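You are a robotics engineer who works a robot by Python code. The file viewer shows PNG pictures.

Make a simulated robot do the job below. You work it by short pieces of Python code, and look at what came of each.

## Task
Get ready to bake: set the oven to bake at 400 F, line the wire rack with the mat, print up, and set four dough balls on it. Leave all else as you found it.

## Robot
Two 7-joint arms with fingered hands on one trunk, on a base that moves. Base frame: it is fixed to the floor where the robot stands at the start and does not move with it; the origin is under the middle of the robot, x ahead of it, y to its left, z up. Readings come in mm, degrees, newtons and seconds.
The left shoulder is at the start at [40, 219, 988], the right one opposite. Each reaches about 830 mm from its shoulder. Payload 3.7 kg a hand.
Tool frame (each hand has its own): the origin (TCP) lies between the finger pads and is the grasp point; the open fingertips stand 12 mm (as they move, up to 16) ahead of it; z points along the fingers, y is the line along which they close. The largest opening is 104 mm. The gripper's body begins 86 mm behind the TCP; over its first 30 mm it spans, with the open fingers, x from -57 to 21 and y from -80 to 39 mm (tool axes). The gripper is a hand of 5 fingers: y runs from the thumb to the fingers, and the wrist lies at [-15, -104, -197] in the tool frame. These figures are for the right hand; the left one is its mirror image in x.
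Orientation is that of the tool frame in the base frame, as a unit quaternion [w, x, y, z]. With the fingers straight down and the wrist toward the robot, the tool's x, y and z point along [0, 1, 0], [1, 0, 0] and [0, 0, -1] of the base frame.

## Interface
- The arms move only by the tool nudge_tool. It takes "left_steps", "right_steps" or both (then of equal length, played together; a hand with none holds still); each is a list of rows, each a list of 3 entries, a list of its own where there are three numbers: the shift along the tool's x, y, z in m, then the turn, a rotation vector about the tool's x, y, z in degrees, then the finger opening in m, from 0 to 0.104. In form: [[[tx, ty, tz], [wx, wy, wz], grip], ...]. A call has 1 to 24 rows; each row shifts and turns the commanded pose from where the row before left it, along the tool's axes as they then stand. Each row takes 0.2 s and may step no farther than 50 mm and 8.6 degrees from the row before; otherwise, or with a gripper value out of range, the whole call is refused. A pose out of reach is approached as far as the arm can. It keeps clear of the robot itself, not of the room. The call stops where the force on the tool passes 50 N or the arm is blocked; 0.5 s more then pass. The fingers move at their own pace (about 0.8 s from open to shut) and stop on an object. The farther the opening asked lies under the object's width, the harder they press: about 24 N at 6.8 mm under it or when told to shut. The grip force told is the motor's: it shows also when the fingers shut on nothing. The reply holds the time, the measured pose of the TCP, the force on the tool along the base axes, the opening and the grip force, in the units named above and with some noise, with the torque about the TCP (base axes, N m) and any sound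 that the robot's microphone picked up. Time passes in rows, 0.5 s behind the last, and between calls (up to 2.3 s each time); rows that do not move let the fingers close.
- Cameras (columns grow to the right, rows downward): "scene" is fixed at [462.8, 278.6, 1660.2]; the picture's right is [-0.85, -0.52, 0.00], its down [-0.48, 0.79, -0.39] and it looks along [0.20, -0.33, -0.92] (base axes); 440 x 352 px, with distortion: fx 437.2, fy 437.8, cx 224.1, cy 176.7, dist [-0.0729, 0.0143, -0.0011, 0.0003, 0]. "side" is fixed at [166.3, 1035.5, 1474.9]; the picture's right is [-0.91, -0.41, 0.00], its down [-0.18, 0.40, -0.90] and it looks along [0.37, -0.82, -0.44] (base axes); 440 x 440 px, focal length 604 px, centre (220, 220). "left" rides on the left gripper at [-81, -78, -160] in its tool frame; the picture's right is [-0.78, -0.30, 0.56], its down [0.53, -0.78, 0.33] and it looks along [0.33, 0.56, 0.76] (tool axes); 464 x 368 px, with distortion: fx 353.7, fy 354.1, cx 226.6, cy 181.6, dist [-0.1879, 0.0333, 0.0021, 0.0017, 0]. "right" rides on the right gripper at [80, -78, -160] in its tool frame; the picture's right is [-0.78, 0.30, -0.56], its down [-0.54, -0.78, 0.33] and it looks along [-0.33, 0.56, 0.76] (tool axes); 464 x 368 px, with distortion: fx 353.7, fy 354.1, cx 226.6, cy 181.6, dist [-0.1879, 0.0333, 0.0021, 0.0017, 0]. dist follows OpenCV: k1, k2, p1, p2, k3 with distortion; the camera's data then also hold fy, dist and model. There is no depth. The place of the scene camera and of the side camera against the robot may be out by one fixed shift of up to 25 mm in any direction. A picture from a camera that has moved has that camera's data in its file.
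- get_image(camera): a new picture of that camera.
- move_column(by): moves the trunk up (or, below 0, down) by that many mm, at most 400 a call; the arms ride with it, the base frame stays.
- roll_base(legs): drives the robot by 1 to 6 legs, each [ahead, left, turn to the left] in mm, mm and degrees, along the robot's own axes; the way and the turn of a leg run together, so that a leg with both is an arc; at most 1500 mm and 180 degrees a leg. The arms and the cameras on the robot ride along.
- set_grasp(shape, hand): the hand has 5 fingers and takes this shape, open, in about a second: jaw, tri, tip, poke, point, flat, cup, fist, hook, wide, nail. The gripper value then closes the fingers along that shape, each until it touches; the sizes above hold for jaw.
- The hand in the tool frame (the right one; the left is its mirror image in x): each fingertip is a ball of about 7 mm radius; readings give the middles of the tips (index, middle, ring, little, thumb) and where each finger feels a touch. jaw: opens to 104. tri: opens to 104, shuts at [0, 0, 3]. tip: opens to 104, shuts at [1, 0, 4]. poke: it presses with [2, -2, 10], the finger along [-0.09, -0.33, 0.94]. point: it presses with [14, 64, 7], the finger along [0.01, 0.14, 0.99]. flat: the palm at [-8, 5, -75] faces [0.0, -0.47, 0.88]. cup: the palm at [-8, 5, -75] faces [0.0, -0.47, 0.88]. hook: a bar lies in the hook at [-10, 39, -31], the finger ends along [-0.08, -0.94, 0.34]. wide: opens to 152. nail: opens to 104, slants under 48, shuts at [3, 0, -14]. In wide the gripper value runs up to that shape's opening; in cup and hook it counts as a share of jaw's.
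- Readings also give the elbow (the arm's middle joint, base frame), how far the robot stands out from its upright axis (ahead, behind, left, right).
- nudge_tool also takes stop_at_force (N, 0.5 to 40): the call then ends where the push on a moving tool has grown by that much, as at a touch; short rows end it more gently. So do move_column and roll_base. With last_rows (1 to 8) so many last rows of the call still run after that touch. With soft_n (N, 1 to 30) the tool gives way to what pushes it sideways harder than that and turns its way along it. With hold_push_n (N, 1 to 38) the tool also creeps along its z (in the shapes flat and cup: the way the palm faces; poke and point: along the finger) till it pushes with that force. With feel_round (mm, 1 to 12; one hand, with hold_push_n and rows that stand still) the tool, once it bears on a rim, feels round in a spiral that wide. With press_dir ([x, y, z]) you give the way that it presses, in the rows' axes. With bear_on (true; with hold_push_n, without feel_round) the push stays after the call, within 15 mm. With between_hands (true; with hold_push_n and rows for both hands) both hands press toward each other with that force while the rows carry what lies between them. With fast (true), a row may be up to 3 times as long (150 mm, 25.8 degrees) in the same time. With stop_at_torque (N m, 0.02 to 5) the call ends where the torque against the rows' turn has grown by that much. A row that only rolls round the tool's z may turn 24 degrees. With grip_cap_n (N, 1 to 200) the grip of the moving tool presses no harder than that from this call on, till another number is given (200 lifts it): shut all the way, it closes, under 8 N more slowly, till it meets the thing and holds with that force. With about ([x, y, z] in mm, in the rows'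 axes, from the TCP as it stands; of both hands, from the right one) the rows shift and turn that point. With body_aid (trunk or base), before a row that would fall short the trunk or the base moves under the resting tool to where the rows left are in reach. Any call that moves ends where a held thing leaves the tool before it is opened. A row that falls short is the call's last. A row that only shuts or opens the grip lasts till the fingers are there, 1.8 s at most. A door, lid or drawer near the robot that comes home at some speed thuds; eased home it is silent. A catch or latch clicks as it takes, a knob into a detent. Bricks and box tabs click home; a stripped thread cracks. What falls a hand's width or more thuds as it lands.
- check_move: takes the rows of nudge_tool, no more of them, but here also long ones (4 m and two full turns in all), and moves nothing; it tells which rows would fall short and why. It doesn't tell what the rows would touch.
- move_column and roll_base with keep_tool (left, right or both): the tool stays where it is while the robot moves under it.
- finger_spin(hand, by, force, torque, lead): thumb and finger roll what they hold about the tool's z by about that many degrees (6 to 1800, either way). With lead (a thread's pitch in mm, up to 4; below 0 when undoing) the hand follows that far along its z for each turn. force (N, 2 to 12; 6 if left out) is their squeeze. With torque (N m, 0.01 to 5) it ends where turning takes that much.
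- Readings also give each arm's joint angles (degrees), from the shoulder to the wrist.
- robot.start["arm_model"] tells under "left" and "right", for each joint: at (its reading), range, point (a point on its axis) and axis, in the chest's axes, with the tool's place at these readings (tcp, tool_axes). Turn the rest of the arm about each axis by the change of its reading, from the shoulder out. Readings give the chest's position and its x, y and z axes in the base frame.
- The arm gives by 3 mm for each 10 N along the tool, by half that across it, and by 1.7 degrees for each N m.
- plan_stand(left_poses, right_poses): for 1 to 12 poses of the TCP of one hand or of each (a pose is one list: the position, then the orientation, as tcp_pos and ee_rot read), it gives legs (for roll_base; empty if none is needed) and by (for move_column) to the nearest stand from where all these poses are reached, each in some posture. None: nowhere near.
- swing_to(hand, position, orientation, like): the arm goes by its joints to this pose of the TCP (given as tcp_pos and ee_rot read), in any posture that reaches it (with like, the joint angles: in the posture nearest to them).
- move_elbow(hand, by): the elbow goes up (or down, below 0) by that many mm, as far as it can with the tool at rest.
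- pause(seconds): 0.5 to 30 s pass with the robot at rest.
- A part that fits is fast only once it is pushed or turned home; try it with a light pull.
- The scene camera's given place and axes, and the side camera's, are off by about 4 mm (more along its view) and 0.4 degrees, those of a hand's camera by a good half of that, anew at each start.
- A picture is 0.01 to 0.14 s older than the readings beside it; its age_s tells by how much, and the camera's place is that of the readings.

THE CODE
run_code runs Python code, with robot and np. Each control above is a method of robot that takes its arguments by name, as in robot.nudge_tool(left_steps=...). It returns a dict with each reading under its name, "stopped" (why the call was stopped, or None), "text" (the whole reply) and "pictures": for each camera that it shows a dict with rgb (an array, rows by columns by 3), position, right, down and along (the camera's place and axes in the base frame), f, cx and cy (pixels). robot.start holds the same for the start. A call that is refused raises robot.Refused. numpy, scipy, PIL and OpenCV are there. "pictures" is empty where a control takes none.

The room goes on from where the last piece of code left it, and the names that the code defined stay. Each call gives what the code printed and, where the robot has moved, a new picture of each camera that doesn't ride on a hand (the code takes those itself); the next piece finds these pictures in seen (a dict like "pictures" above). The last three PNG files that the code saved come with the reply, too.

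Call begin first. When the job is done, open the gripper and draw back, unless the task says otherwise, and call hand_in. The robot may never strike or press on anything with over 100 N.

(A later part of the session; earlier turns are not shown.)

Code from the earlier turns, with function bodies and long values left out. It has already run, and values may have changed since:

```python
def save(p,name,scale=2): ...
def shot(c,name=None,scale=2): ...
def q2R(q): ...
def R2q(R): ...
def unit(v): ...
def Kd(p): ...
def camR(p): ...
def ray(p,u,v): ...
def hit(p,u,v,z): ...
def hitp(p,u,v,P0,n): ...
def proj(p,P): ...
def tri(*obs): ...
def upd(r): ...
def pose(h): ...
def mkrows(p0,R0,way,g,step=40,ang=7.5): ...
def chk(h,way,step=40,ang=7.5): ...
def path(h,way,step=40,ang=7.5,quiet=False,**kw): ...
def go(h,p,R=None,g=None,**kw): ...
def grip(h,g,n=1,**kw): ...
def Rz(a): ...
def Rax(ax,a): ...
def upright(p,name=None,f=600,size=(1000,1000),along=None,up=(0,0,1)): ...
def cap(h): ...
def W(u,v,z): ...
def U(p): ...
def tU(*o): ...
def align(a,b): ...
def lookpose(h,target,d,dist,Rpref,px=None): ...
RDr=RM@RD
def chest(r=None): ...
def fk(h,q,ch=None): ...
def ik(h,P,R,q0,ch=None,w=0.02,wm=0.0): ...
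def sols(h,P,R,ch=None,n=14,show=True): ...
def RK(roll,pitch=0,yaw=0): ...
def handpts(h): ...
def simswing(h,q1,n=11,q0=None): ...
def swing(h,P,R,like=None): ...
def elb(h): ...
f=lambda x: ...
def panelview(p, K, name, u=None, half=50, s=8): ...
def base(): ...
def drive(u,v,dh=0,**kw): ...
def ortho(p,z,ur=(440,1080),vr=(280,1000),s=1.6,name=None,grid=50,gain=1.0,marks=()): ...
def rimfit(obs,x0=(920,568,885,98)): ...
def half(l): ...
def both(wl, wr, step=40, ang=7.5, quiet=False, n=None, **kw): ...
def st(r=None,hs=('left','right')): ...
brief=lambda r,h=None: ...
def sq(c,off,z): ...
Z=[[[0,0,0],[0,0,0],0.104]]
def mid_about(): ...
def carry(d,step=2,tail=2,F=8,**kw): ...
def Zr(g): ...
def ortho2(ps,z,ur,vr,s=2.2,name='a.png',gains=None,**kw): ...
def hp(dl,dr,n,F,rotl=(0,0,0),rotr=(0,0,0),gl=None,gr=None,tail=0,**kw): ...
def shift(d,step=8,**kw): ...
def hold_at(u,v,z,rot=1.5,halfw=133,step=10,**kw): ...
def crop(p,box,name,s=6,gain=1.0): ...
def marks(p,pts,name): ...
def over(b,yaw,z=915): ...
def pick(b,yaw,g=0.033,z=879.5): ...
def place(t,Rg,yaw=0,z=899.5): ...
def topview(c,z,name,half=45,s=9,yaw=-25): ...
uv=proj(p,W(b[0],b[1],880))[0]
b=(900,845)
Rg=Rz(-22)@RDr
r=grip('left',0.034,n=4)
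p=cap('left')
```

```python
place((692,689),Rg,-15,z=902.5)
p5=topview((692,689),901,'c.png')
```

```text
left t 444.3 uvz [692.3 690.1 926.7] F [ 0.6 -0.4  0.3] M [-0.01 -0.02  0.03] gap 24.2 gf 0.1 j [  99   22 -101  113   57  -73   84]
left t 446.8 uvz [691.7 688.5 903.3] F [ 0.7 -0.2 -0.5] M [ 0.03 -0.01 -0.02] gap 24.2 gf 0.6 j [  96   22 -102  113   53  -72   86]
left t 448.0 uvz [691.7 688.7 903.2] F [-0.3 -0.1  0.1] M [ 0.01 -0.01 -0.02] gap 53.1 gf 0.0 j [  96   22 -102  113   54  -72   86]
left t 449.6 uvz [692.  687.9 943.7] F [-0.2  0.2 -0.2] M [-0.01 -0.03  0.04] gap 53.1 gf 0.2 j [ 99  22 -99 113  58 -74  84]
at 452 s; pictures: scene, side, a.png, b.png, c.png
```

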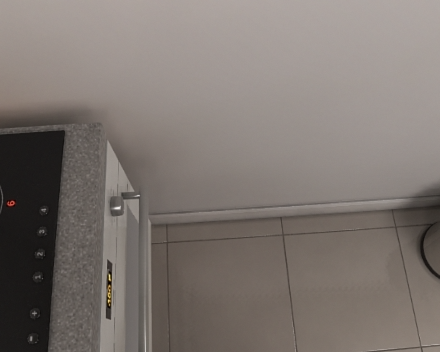

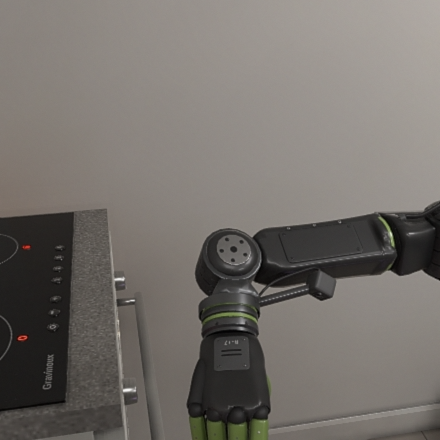

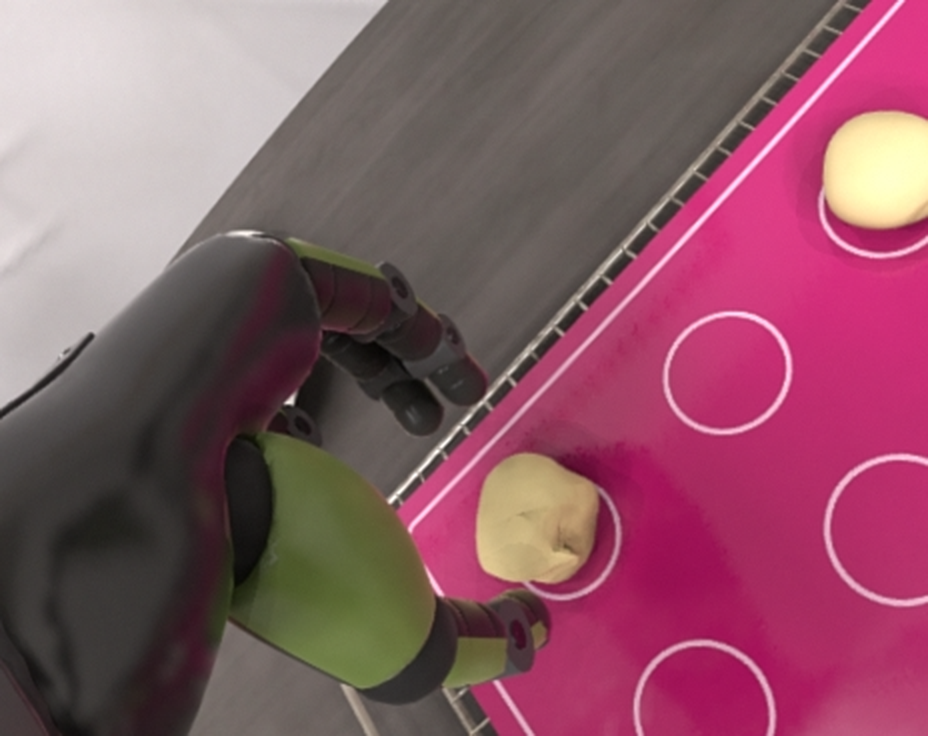

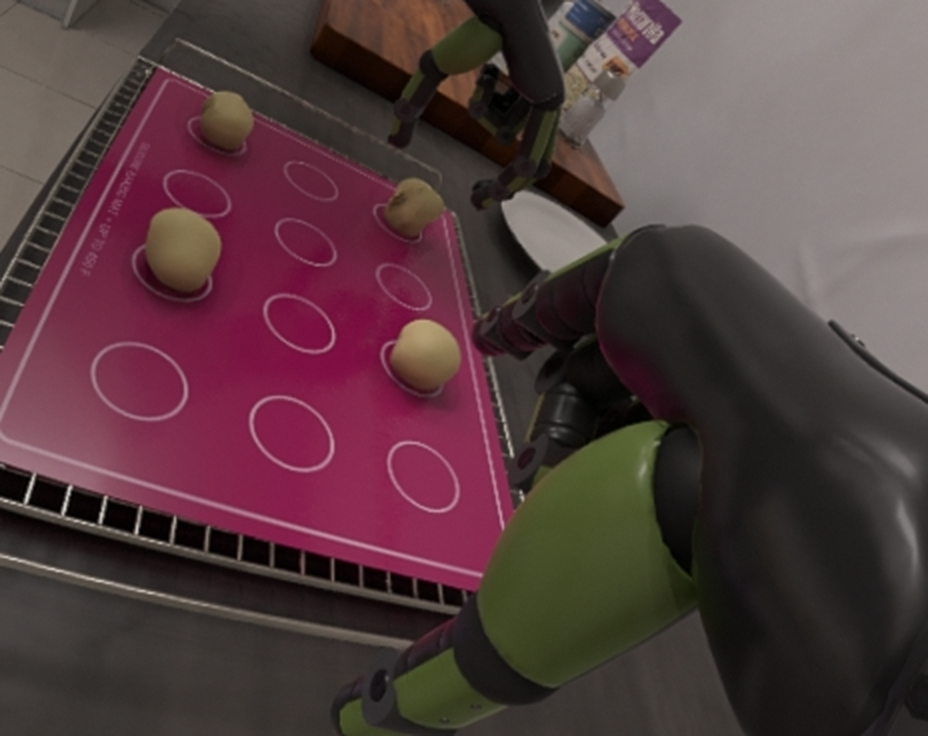

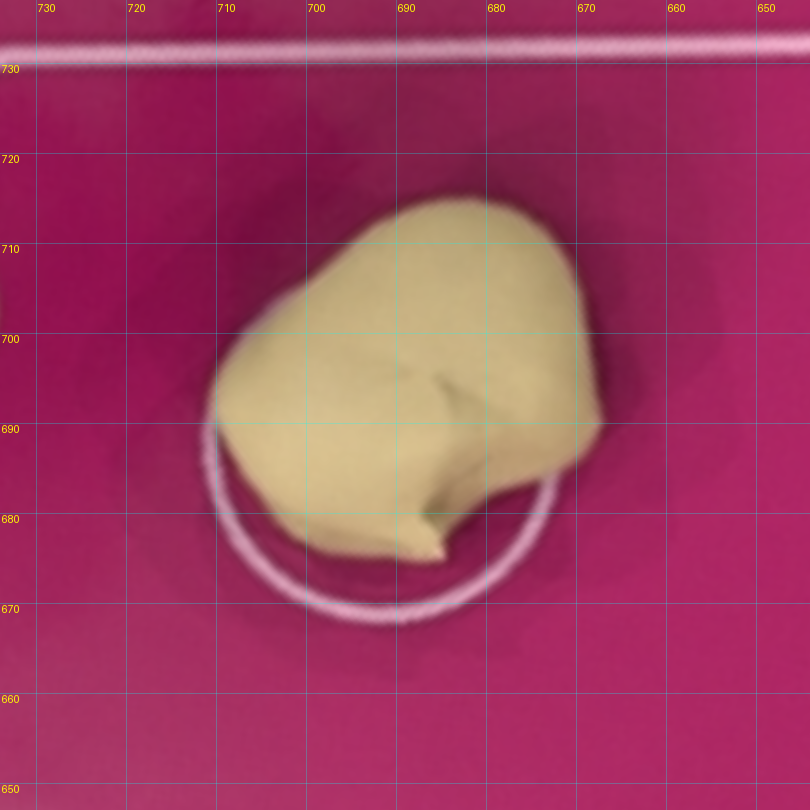

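```python
go('left',W(800,880,1000),RDr,g=0.104,grip_cap_n=200)
r=upd(robot.set_grasp(shape='tip',hand='left'))
path('right',[(W(650,380,1030),Rz(50)@RDr),(W(780,560,1020),RDr)],ang=6)
pc2=np.array([919,817.3])
both(*sq(pc2,100,945))
a_=cap('left'); b_=cap('right'); save(a_,'a.png'); save(b_,'b.png')
```

```text
left t 455.3 uvz [ 798.2  879.8 1000.9] F [-0.4  0.1 -0.2] M [ 0.01  0.02 -0.01] gap 97.7 gf 0.1 j [105  44 -98 100  70 -71  61]
right t 460.4 uvz [ 780.2  560.  1023.6] F [0.1 0.  0.3] M [ 0.03  0.02 -0.01] gap 95.9 gf 0.1 j [ 95  39 -79 102  64 -86  61]
left t 463.0 uvz [919.6 917.2 946.4] F [-0.6 -0.5  0.2] M [-0.    0.01 -0.01] gap 93.0 gf 0.1 j [ 90  39 -90  64  89 -48  33]
right t 463.0 uvz [918.6 719.6 943.2] F [-0.5 -0.  -0.6] M [ 0.01  0.01 -0.01] gap 95.9 gf 0.0 j [ 85  10 -78  55  64 -57  55]
at 463 s; pictures: scene, side, a.png, b.png
```

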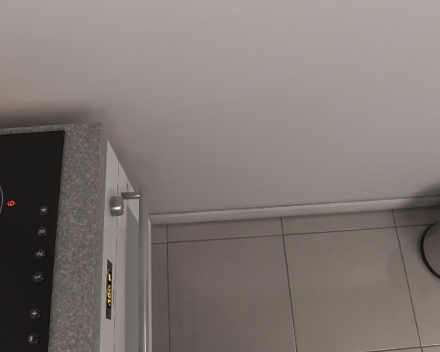

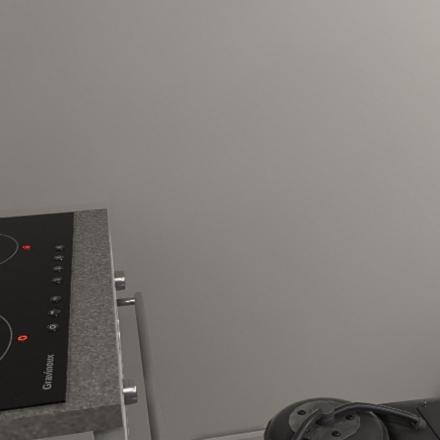

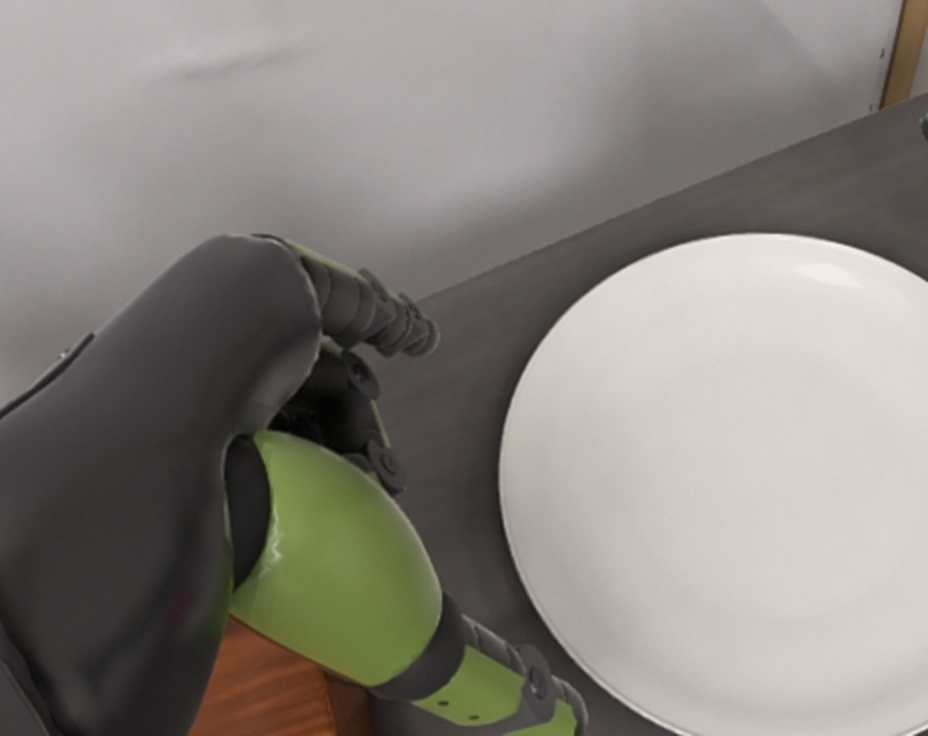

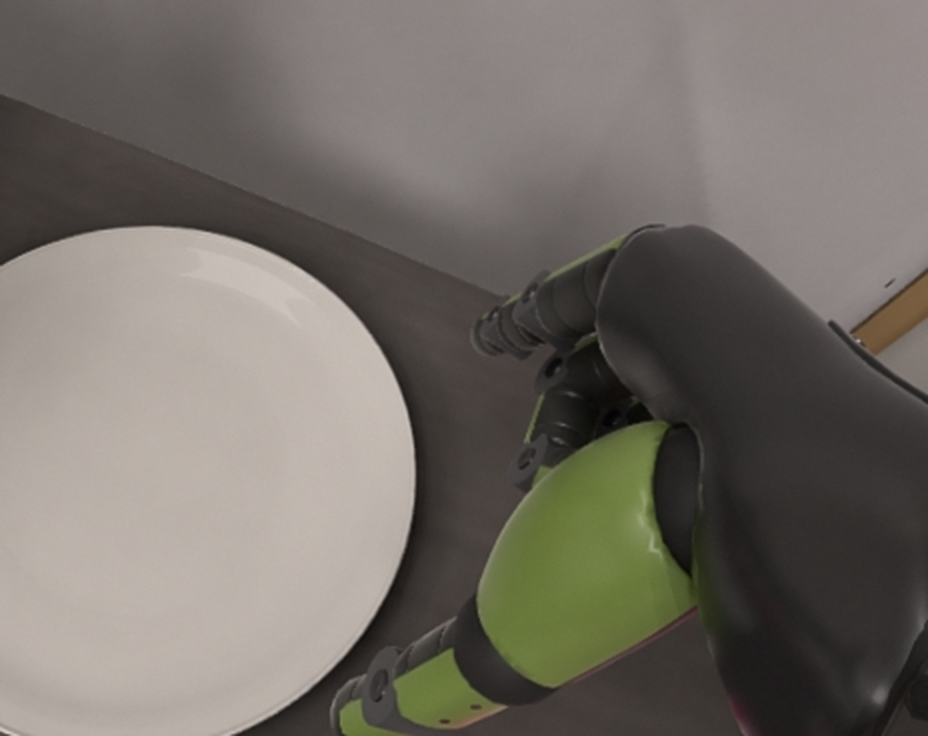

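```python
x,e=rimfit([(a_,half([(765,233),(640,259),(550,328),(499,475),(530,600),(620,700),(900,263)])),(b_,half([(150,225),(30,252),(280,256),(370,335),(416,475),(380,610),(290,697)]))],x0=(919,817,882,98)); print(x,e)
pc2=np.array([x[0]-0.5,x[1]])
both(*sq(pc2,98,900),stop_at_force=3)
r=both(*sq(pc2,98,872.5),step=4,stop_at_force=3)
if not r['stopped']:
    both(*sq(pc2,91,872.5),step=2,stop_at_force=3)
    r=upd(robot.nudge_tool(left_steps=Z*14,right_steps=Z*14,between_hands=True,hold_push_n=7,about=mid_about())); st(r)
```

```text
[916.331 816.613 882.418  99.152] 1.026098761695465
left t 468.1 uvz [914.2 914.8 899.6] F [-0.2  0.2  0.2] M [-0.01 -0.   -0.02] gap 93.0 gf 0.1 j [ 85  39 -90  65  86 -44  34]
right t 468.1 uvz [915.6 716.9 901.4] F [ 0.2 -1.  -0.7] M [-0.01 -0.    0.  ] gap 95.9 gf 0.0 j [ 80  10 -79  56  61 -53  56]
left t 470.2 uvz [916.2 914.1 872.3] F [-0.7  0.4  0.1] M [-0.04 -0.01  0.04] gap 93.0 gf 0.0 j [ 82  38 -91  62  86 -41  32]
right t 470.2 uvz [916.9 719.7 872. ] F [-0.3  0.1  0.3] M [-0.02 -0.02  0.  ] gap 95.9 gf 0.1 j [ 77   9 -80  54  59 -50  56]
left t 471.4 uvz [917.8 907.9 872.9] F [ 0.3 -0.5 -0.1] M [-0.02  0.01  0.01] gap 93.0 gf 0.0 j [ 83  38 -91  63  86 -41  34]
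right t 471.4 uvz [914.3 725.7 872.9] F [ 0.7 -0.5 -0.7] M [-0.02 -0.01  0.02] gap 95.9 gf 0.2 j [ 77   9 -80  54  58 -50  57]
left t 474.8 uvz [917.9 902.8 872.5] F [ 0.4  6.1 -0.3] M [-0.09 -0.07  0.1 ] gap 89.9 gf 0.0 j [ 83  37 -92  64  84 -40  36]
right t 474.8 uvz [917.3 729.6 871.9] F [-0.3 -6.1 -0.4] M [ 0.08 -0.04  0.07] gap 94.5 gf 0.2 j [ 77   8 -80  53  58 -50  57]
  STOP: None {'left_touch': [[-5.3, 50.5, -5.8], None, None, None, [-6.2, -54.2, -8.0]], 'right_touch': [[4.4, 52.9, -5.6], None, None, None, [6.4, -54.7, -7.8]]}
at 475 s; pictures: scene, side
```

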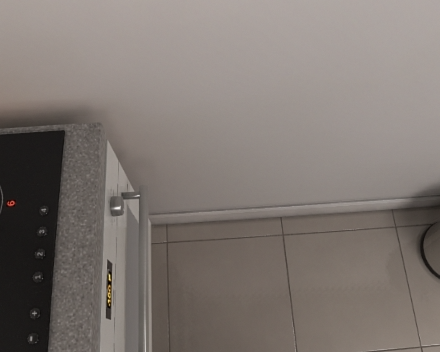

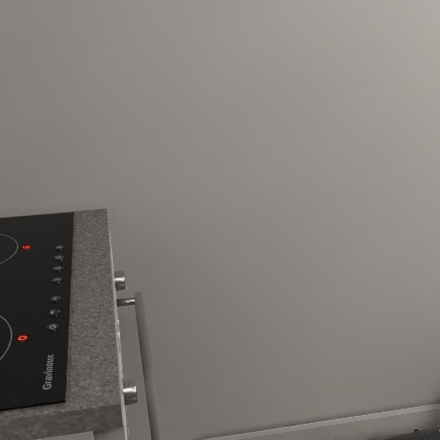

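```python
def held(r): return r['stopped'] is None and all(r.get(h+'_touch') and r[h+'_touch'][0] is not None and r[h+'_touch'][4] is not None for h in('left','right'))
def mid(): return U((pose('left')[0]+pose('right')[0])/2)
r=carry(W(0,0,13),step=1.5,tail=3)
if held(r):
    d=np.array([924,568.4])-mid()[:2]; r=carry(W(d[0]/2,d[1]/2,0),step=6,tail=2)
if held(r):
    d=np.array([924,568.4])-mid()[:2]; r=carry(W(d[0],d[1],0),step=6,tail=2)
if held(r):
    carry(W(0,0,877-mid()[2]),step=2,tail=1)
    for i in range(5):
        r=carry(W(0,0,-2.2),step=1.2,tail=3)
        fz=r['left_mean force'][2]+r['right_mean force'][2]
        if fz>-0.7: break
print(mid())
a_=cap('left'); save(a_,'a.png')
```

```text
left t 479.4 uvz [916.9 903.1 883.8] F [-0.   7.9 -1.9] M [-0.04  0.01  0.01] gap 85.9 gf 0.0 j [ 84  38 -91  64  84 -42  36]
right t 479.4 uvz [917.  729.2 884.3] F [-0.1 -8.  -1.4] M [ 0.07 -0.05 -0.07] gap 86.3 gf 0.1 j [ 78   8 -79  54  58 -52  57]
  STOP: None {'left_touch': [[-5.5, 46.9, -5.8], None, None, None, [-5.2, -52.9, -8.7]], 'right_touch': [[5.4, 47.6, -5.6], None, None, None, [5.3, -56.3, -9.9]]}
left t 484.6 uvz [920.  776.6 885. ] F [ 1.7  7.4 -1.4] M [-0.05  0.03  0.04] gap 86.6 gf 0.1 j [ 84  24 -92  62  72 -45  54]
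right t 484.6 uvz [920.  605.9 883.6] F [-1.6 -7.3 -1.5] M [ 0.06 -0.09  0.22] gap 93.1 gf 0.1 j [ 75  24 -74  62  64 -52  45]
  STOP: None {'left_touch': [[-5.4, 47.8, -4.3], None, None, None, [-6.2, -53.2, -10.3]], 'right_touch': [[5.8, 55.3, -2.4], None, None, None, [2.7, -53.8, -9.5]]}
left t 489.8 uvz [923.1 653.4 885.3] F [ 0.5  8.3 -1.3] M [-0.08  0.07  0.05] gap 86.1 gf 0.1 j [ 84   4 -90  48  67 -47  60]
right t 489.8 uvz [923.8 479.6 883.6] F [-0.5 -8.5 -1.7] M [ 0.03 -0.07  0.07] gap 86.2 gf 0.0 j [ 73  35 -68  59  74 -52  26]
  STOP: None {'left_touch': [[-6.0, 48.1, -3.9], None, None, None, [-4.7, -53.7, -11.6]], 'right_touch': [[5.7, 49.0, -2.0], None, None, None, [4.9, -55.4, -10.1]]}
left t 491.2 uvz [922.9 654.2 878.1] F [ 0.6  8.  -0.8] M [-0.06  0.08  0.03] gap 85.2 gf 0.0 j [ 83   4 -90  48  67 -47  60]
right t 491.2 uvz [924.4 480.7 876.8] F [-0.7 -7.2 -2.8] M [ 0.05 -0.08  0.  ] gap 86.2 gf 0.1 j [ 72  34 -68  59  74 -51  26]
  STOP: None {'left_touch': [[-6.4, 49.1, -4.8], None, None, None, [-4.7, -52.7, -12.3]], 'right_touch': [[4.5, 48.8, -1.7], None, None, None, [3.6, -55.7, -9.9]]}
left t 492.8 uvz [923.4 654.3 875.8] F [ 0.4  8.2 -1.4] M [-0.06 -0.05  0.05] gap 87.1 gf 0.0 j [ 82   4 -90  48  66 -46  60]
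right t 492.8 uvz [924.  479.4 874.3] F [ 0.2 -8.  -1.6] M [ 0.05 -0.03  0.02] gap 86.2 gf 0.0 j [ 72  34 -68  58  74 -51  26]
  STOP: None {'left_touch': [[-6.6, 46.8, -3.1], None, None, None, [-4.9, -52.9, -12.0]], 'right_touch': [[4.6, 49.3, -2.5], None, None, None, [5.2, -55.7, -10.0]]}
left t 494.1 uvz [923.1 653.1 874.4] F [ 0.2  8.1 -0.5] M [-0.07  0.    0.01] gap 84.9 gf 0.1 j [ 82   4 -90  48  66 -46  60]
right t 494.1 uvz [924.4 479.7 874.1] F [-0.6 -8.1 -0.3] M [ 0.05 -0.1   0.08] gap 86.2 gf 0.0 j [ 72  34 -67  58  74 -50  26]
  STOP: None {'left_touch': [[-7.2, 47.9, -6.1], None, None, None, [-5.2, -53.6, -11.3]], 'right_touch': [[5.6, 48.9, -3.1], None, None, None, [4.1, -56.0, -10.3]]}
left t 495.4 uvz [923.3 654.2 872.3] F [0.2 8.1 0.9] M [-0.06 -0.08  0.03] gap 86.3 gf 0.1 j [ 82   4 -90  48  66 -46  60]
right t 495.4 uvz [925.4 480.8 872.6] F [-1.2 -8.4  1.2] M [ 0.06 -0.13  0.06] gap 86.1 gf 0.0 j [ 72  34 -67  58  74 -50  26]
  STOP: None {'left_touch': [[-5.6, 47.6, -5.8], None, None, None, [-5.7, -53.2, -12.1]], 'right_touch': [[4.5, 47.6, -3.9], None, None, None, [4.8, -55.3, -10.3]]}
[924.31  567.466 872.45 ]
at 496 s; pictures: scene, side, a.png
```

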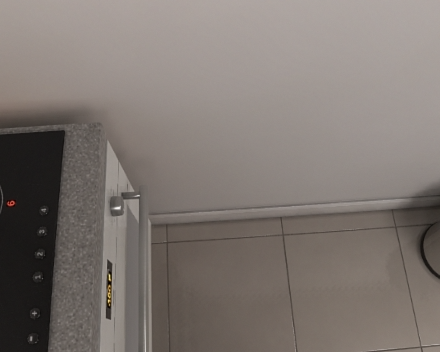

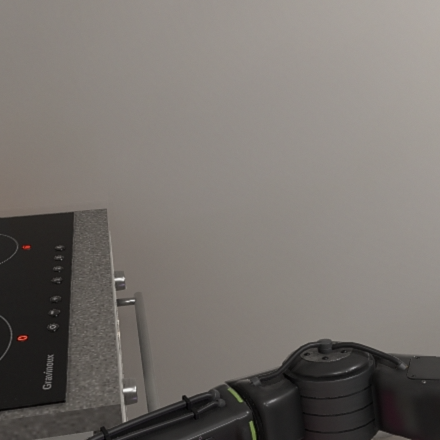

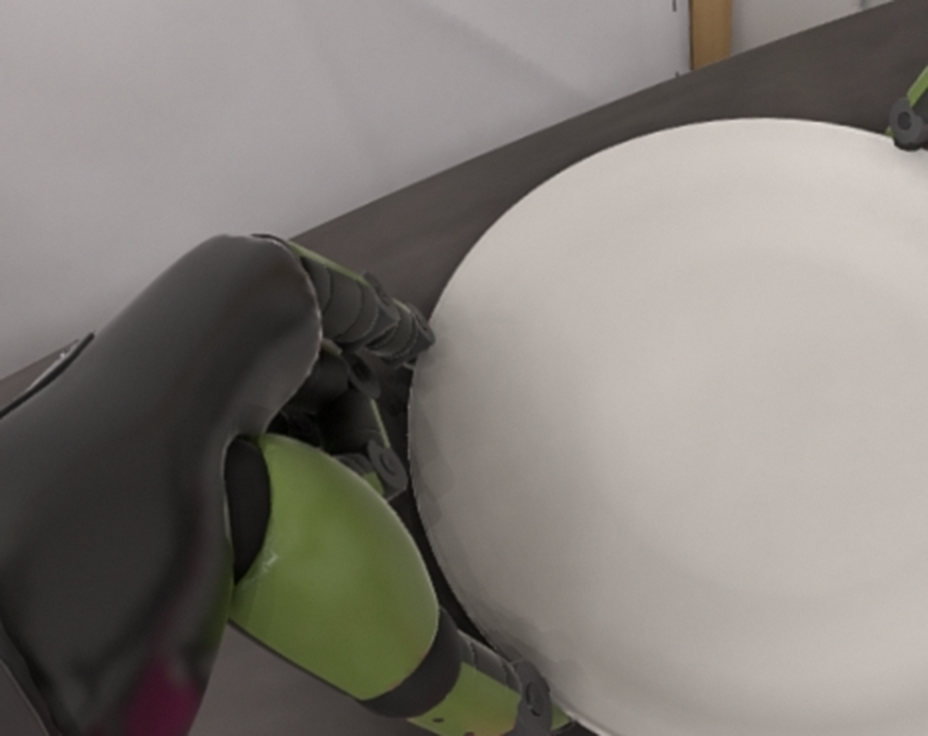

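```python
pc3=mid()[:2]
both(*sq(pc3,106,873.5),step=2)
both(*sq(pc3,108,910),step=8,stop_at_force=4)
both((W(860,720,1020),RDr,0.104),(W(860,440,1020),RDr,0.104))
both((W(660,780,1090),Rz(-25)@RDr,0.104),(W(660,420,1090),Rz(25)@RDr,0.104))
drive(100,580)
print(U(pose('left')[0]),U(pose('right')[0]))
both((W(520,780,1110),Rz(-40)@RDr,0.104),(W(520,370,1110),Rz(45)@RDr,0.104))
a_=cap('left'); b_=cap('right'); upright(a_,'a.png'); upright(b_,'b.png')
ortho2([a_,b_],884,(440,1080),(300,850),s=1.6,gains=(1,1.4),name='c.png')
```

```text
left t 500.7 uvz [921.9 668.7 874. ] F [-0.4  0.3  0.6] M [-0.02  0.02  0.  ] gap 96.7 gf 0.0 j [ 82   7 -90  50  67 -46  58]
right t 500.7 uvz [922.  467.6 870.3] F [0.4 0.4 0.7] M [-0.01 -0.    0.  ] gap 98.0 gf 0.0 j [ 71  35 -66  56  76 -51  22]
left t 502.8 uvz [925.5 676.  909.7] F [-0.1  1.1 -0.7] M [ 0.03 -0.01  0.01] gap 96.7 gf 0.0 j [ 85   8 -88  52  68 -50  57]
right t 502.8 uvz [925.  459.  912.2] F [ 0.3 -0.5  0. ] M [ 0.    0.   -0.02] gap 98.0 gf 0.1 j [ 75  36 -65  57  77 -55  22]
left t 504.9 uvz [ 858.6  721.2 1020.3] F [ 0.2 -0.6  0.3] M [-0.02  0.02  0.01] gap 96.7 gf 0.1 j [102  14 -92  72  69 -76  62]
right t 504.9 uvz [ 858.8  439.8 1020.3] F [-0.2  0.6  1.1] M [-0.02  0.03 -0.02] gap 98.0 gf 0.1 j [ 90  44 -72  81  65 -77  35]
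left t 506.8 uvz [ 661.   781.4 1090.4] F [-0.6 -0.   1.2] M [ 0.02 -0.01  0.  ] gap 96.7 gf 0.0 j [111  42 -82 119  84 -80  56]
right t 506.8 uvz [ 661.   420.9 1089. ] F [0.9 0.  0.3] M [-0.    0.01 -0.03] gap 98.0 gf 0.0 j [ 90  72 -59 116  92 -84  20]
base [102.521 582.447  -0.2  ] [487.0, 363.0, 482.0, 589.0] None
[ 527.707  656.704 1090.4  ] [ 526.818  296.364 1090.2  ]
left t 511.0 uvz [ 519.3  779.7 1109.9] F [-0.4  0.3  0.8] M [ 0.01  0.01 -0.03] gap 96.7 gf 0.0 j [106  64 -74 117 100 -79  18]
right t 511.0 uvz [ 520.8  371.6 1107.8] F [-0.4 -0.4  0.1] M [-0.03  0.02 -0.02] gap 98.0 gf 0.1 j [ 92  61 -56 114  99 -85  10]
at 511 s; pictures: scene, side, a.png, b.png, c.png
```

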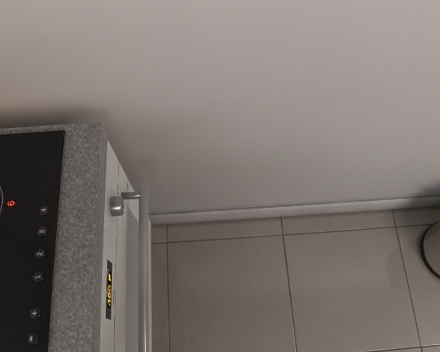

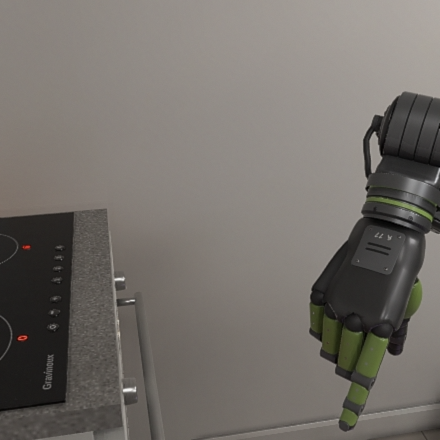

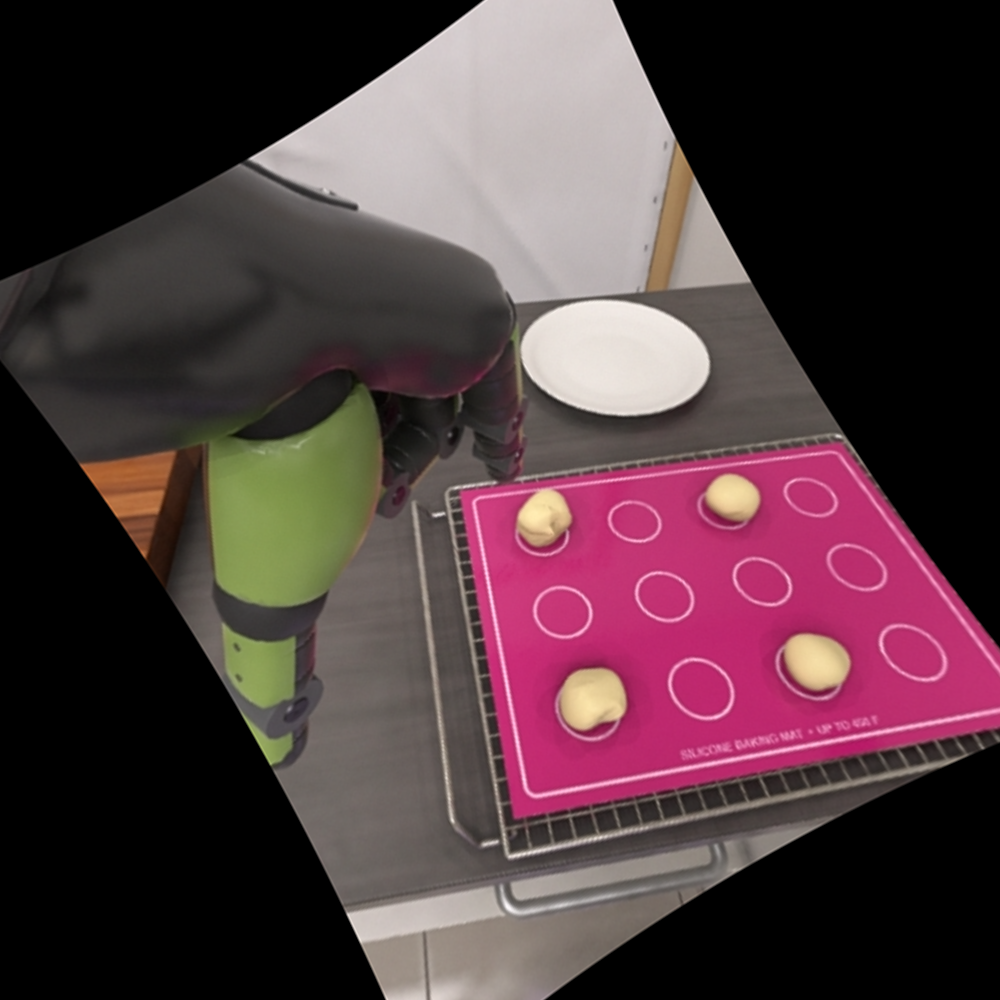

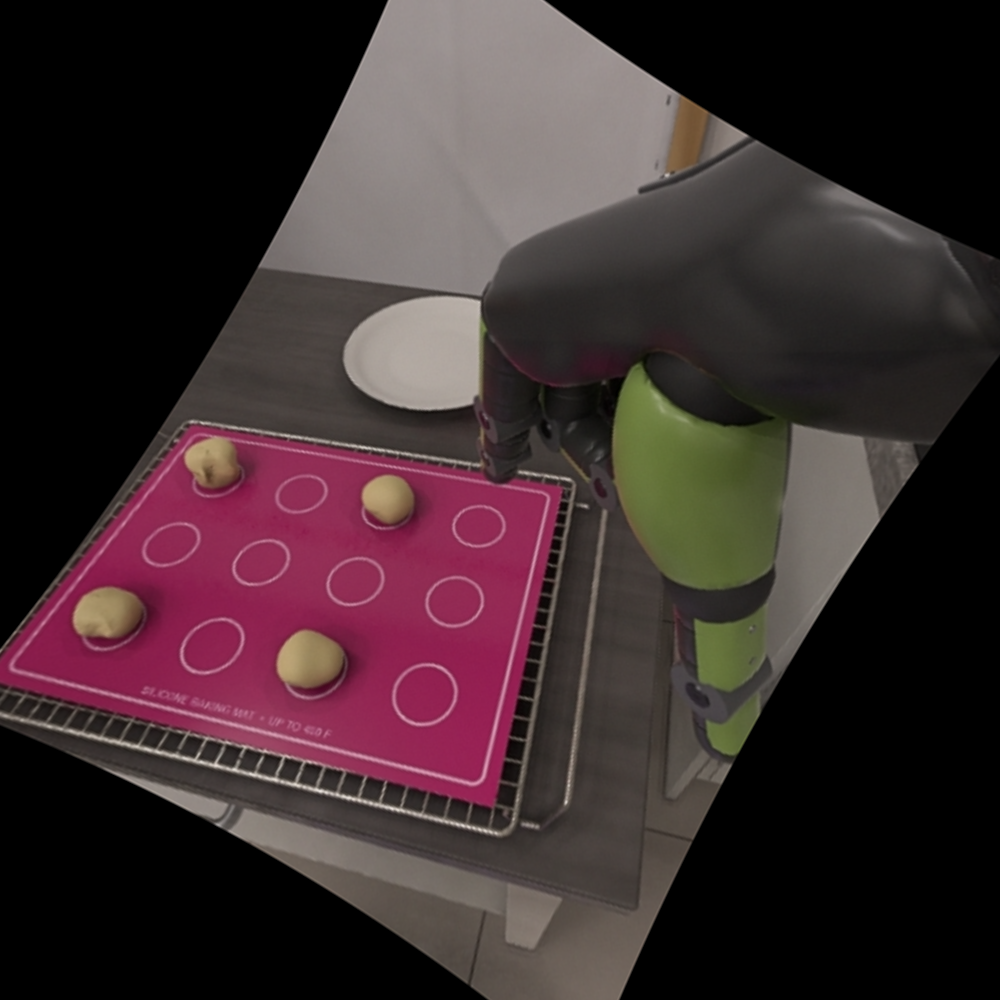

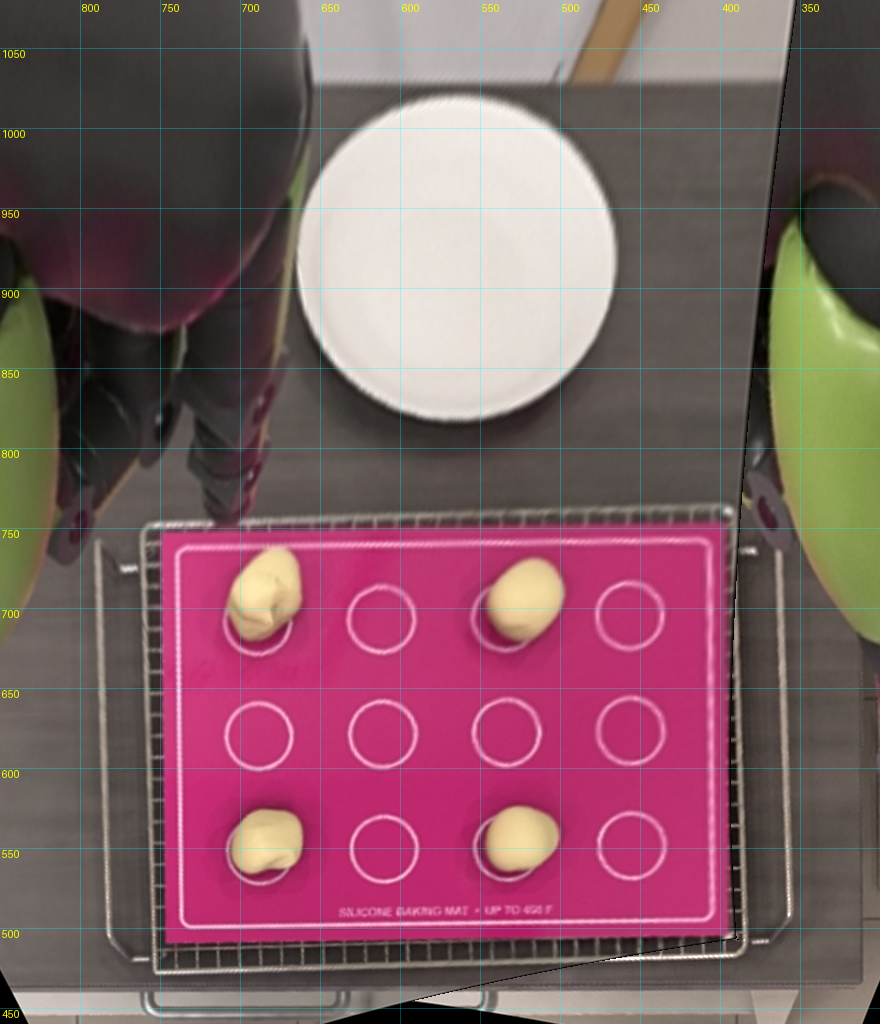

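```python
for h in('left','right'): r=upd(robot.set_grasp(shape='jaw',hand=h))
both((W(500,780,1120),RDr,0.104),(W(500,400,1100),RDr,0.104))
drive(20,230)
Pz,Rz_=lookpose('right',W(745,-175,807),W(0.8,-0.35,-0.5),560,RDr,px=(170,140))
print(U(Pz),chk('right',[(Pz,Rz_)]).split('\n')[0])
```

```text
left t 517.0 uvz [ 501.6  780.7 1120.3] F [-0.2 -0.7  0.4] M [0.01 0.   0.  ] gap 98.3 gf 0.1 j [118  58 -79 126  88 -95  67]
right t 517.0 uvz [ 499.4  398.6 1100.7] F [0.3 0.  0.7] M [ 0.01 -0.02  0.01] gap 98.3 gf 0.1 j [ 102   52  -65  128   81 -102   71]
base [ 17.795 230.374  -0.8  ] [477.0, 365.0, 547.0, 529.0] None
[414.53  -98.28  983.896] right hand would fall short: row 1 (row 1: joint 4 at its end (1 is at the shoulder); short by 70.0 mm and 9.0 degrees; the last pose is in reach with the trunk moved by -100.0 mm; with body_aid the robot looks for a place from which the rows are in reach)
at 520 s; pictures: scene, side
```

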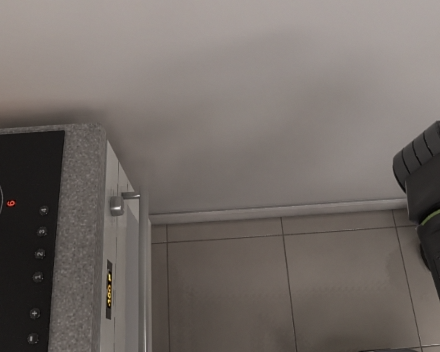

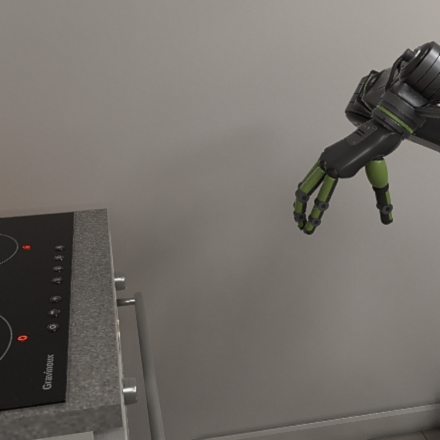

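```python
Pz,Rz_=W(540,-110,930),Rz(5)@RDr
t_=chk('right',[(Pz,Rz_)]).split('\n')[0]; print(t_)
if t_.startswith('every'):
    go('right',Pz,Rz_); p=cap('right'); upright(p,'a.png',f=900,along=W(745,-120,807)-p['position'])
    go('right',W(430,0,1080),RDr)
```

```text
every row is in reach
right t 522.2 uvz [ 539.9 -110.   930.7] F [-0.4 -0.1 -0.3] M [-0.03 -0.    0.06] gap 98.3 gf 0.0 j [ 78  69 -75 105  67 -62  34]
right t 524.7 uvz [ 429.4   -0.1 1079.8] F [-0.   0.6 -0.3] M [0.01 0.02 0.  ] gap 98.3 gf 0.1 j [ 99  61 -66 127  79 -97  61]
at 525 s; pictures: scene, side, a.png
```

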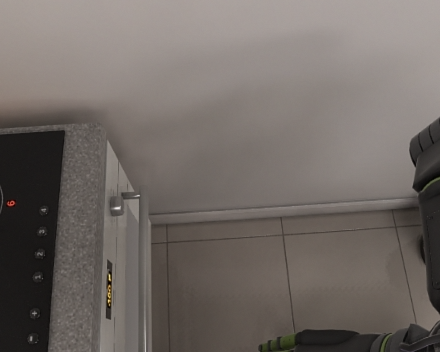

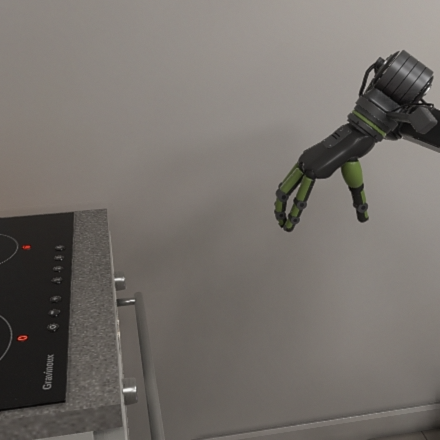

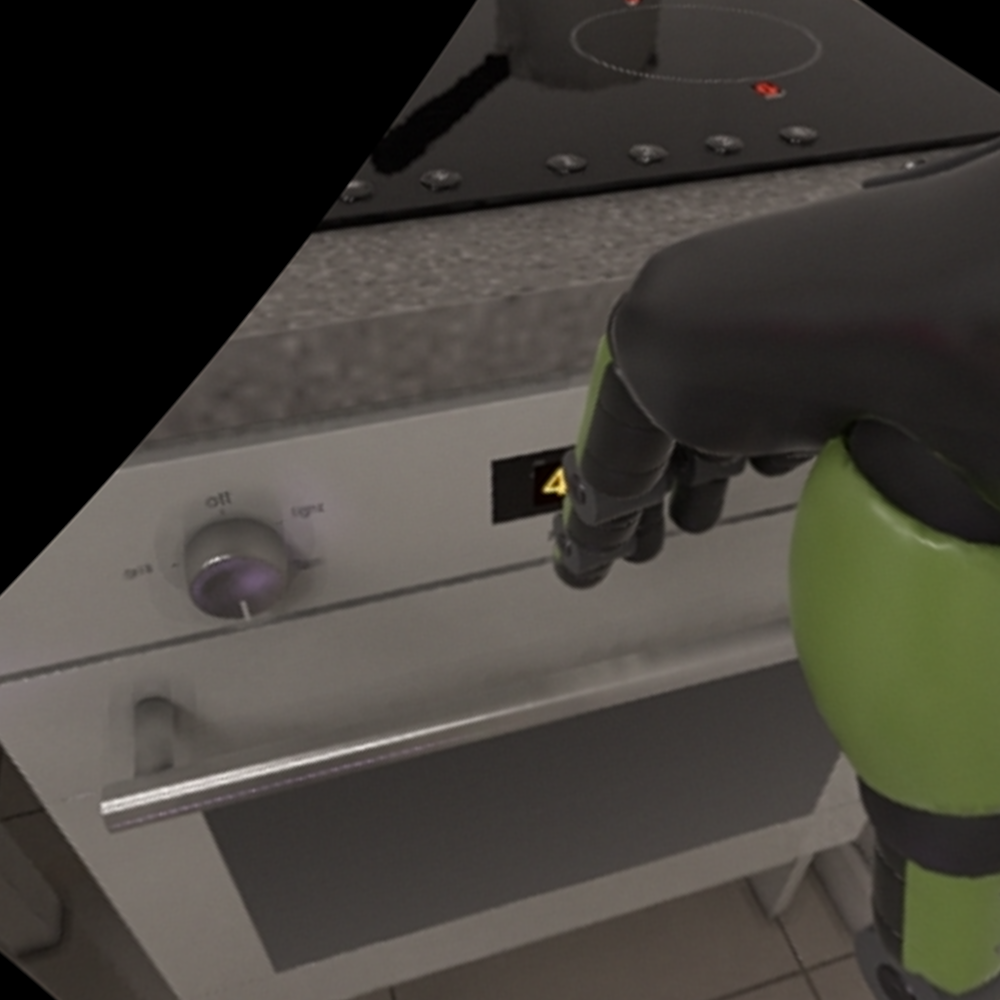

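```python
Pz,Rz_=W(550,-150,930),Rz(-12)@RDr
t_=chk('right',[(Pz,Rz_)]).split('\n')[0]; print(t_)
if t_.startswith('every'):
    go('right',Pz,Rz_); p=cap('right'); upright(p,'a.png',f=1100,along=W(745,-160,807)-p['position'])
    go('right',W(430,0,1080),RDr)
st()
```

```text
every row is in reach
right t 528.8 uvz [ 550.3 -150.1  929.3] F [ 0.1 -1.2 -0.4] M [ 0.02 -0.01 -0.02] gap 98.3 gf 0.1 j [ 80  69 -78 102  61 -67  48]
right t 531.4 uvz [ 430.6    2.2 1080.8] F [-0.2  1.  -0.3] M [-0.03 -0.03 -0.01] gap 98.3 gf 0.1 j [ 99  61 -67 127  78 -96  62]
left t 531.4 uvz [ 415.9  428.1 1119.8] F [-0.6  1.1  0.4] M [ 0.03 -0.02 -0.01] gap 98.3 gf 0.1 j [118  59 -80 126  88 -95  67]
right t 531.4 uvz [ 430.6    2.2 1080.8] F [-0.2  1.  -0.3] M [-0.03 -0.03 -0.01] gap 98.3 gf 0.1 j [ 99  61 -67 127  78 -96  62]
at 532 s; pictures: scene, side, a.png
```

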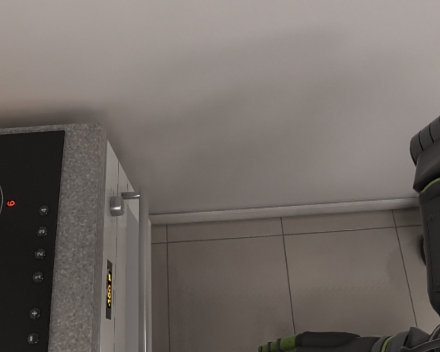

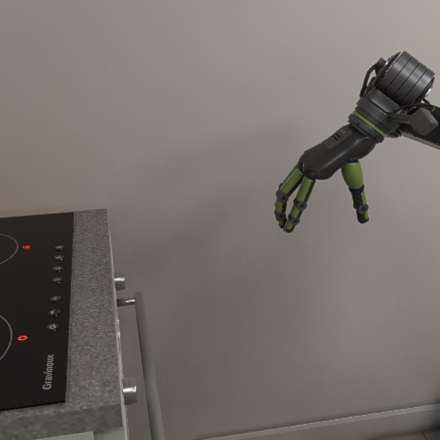

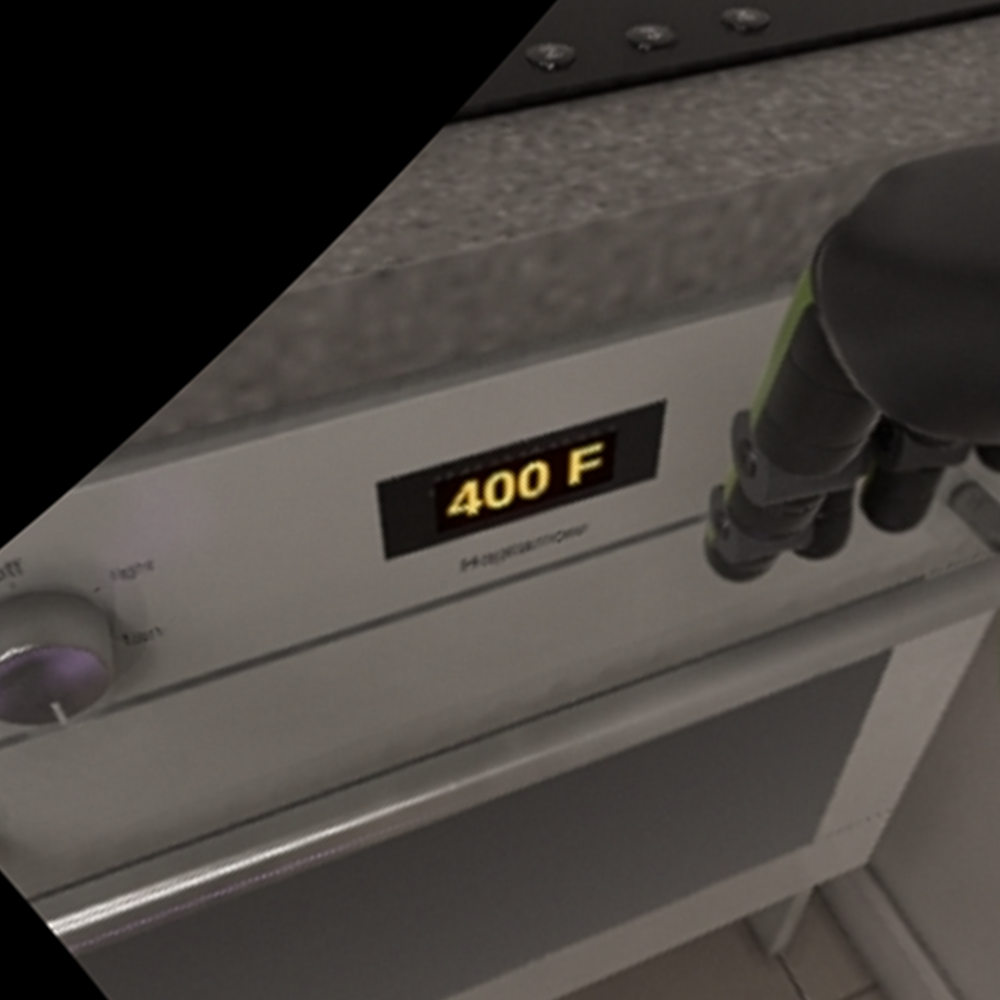

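Request:
hand_in()

```text
Handed in.
```

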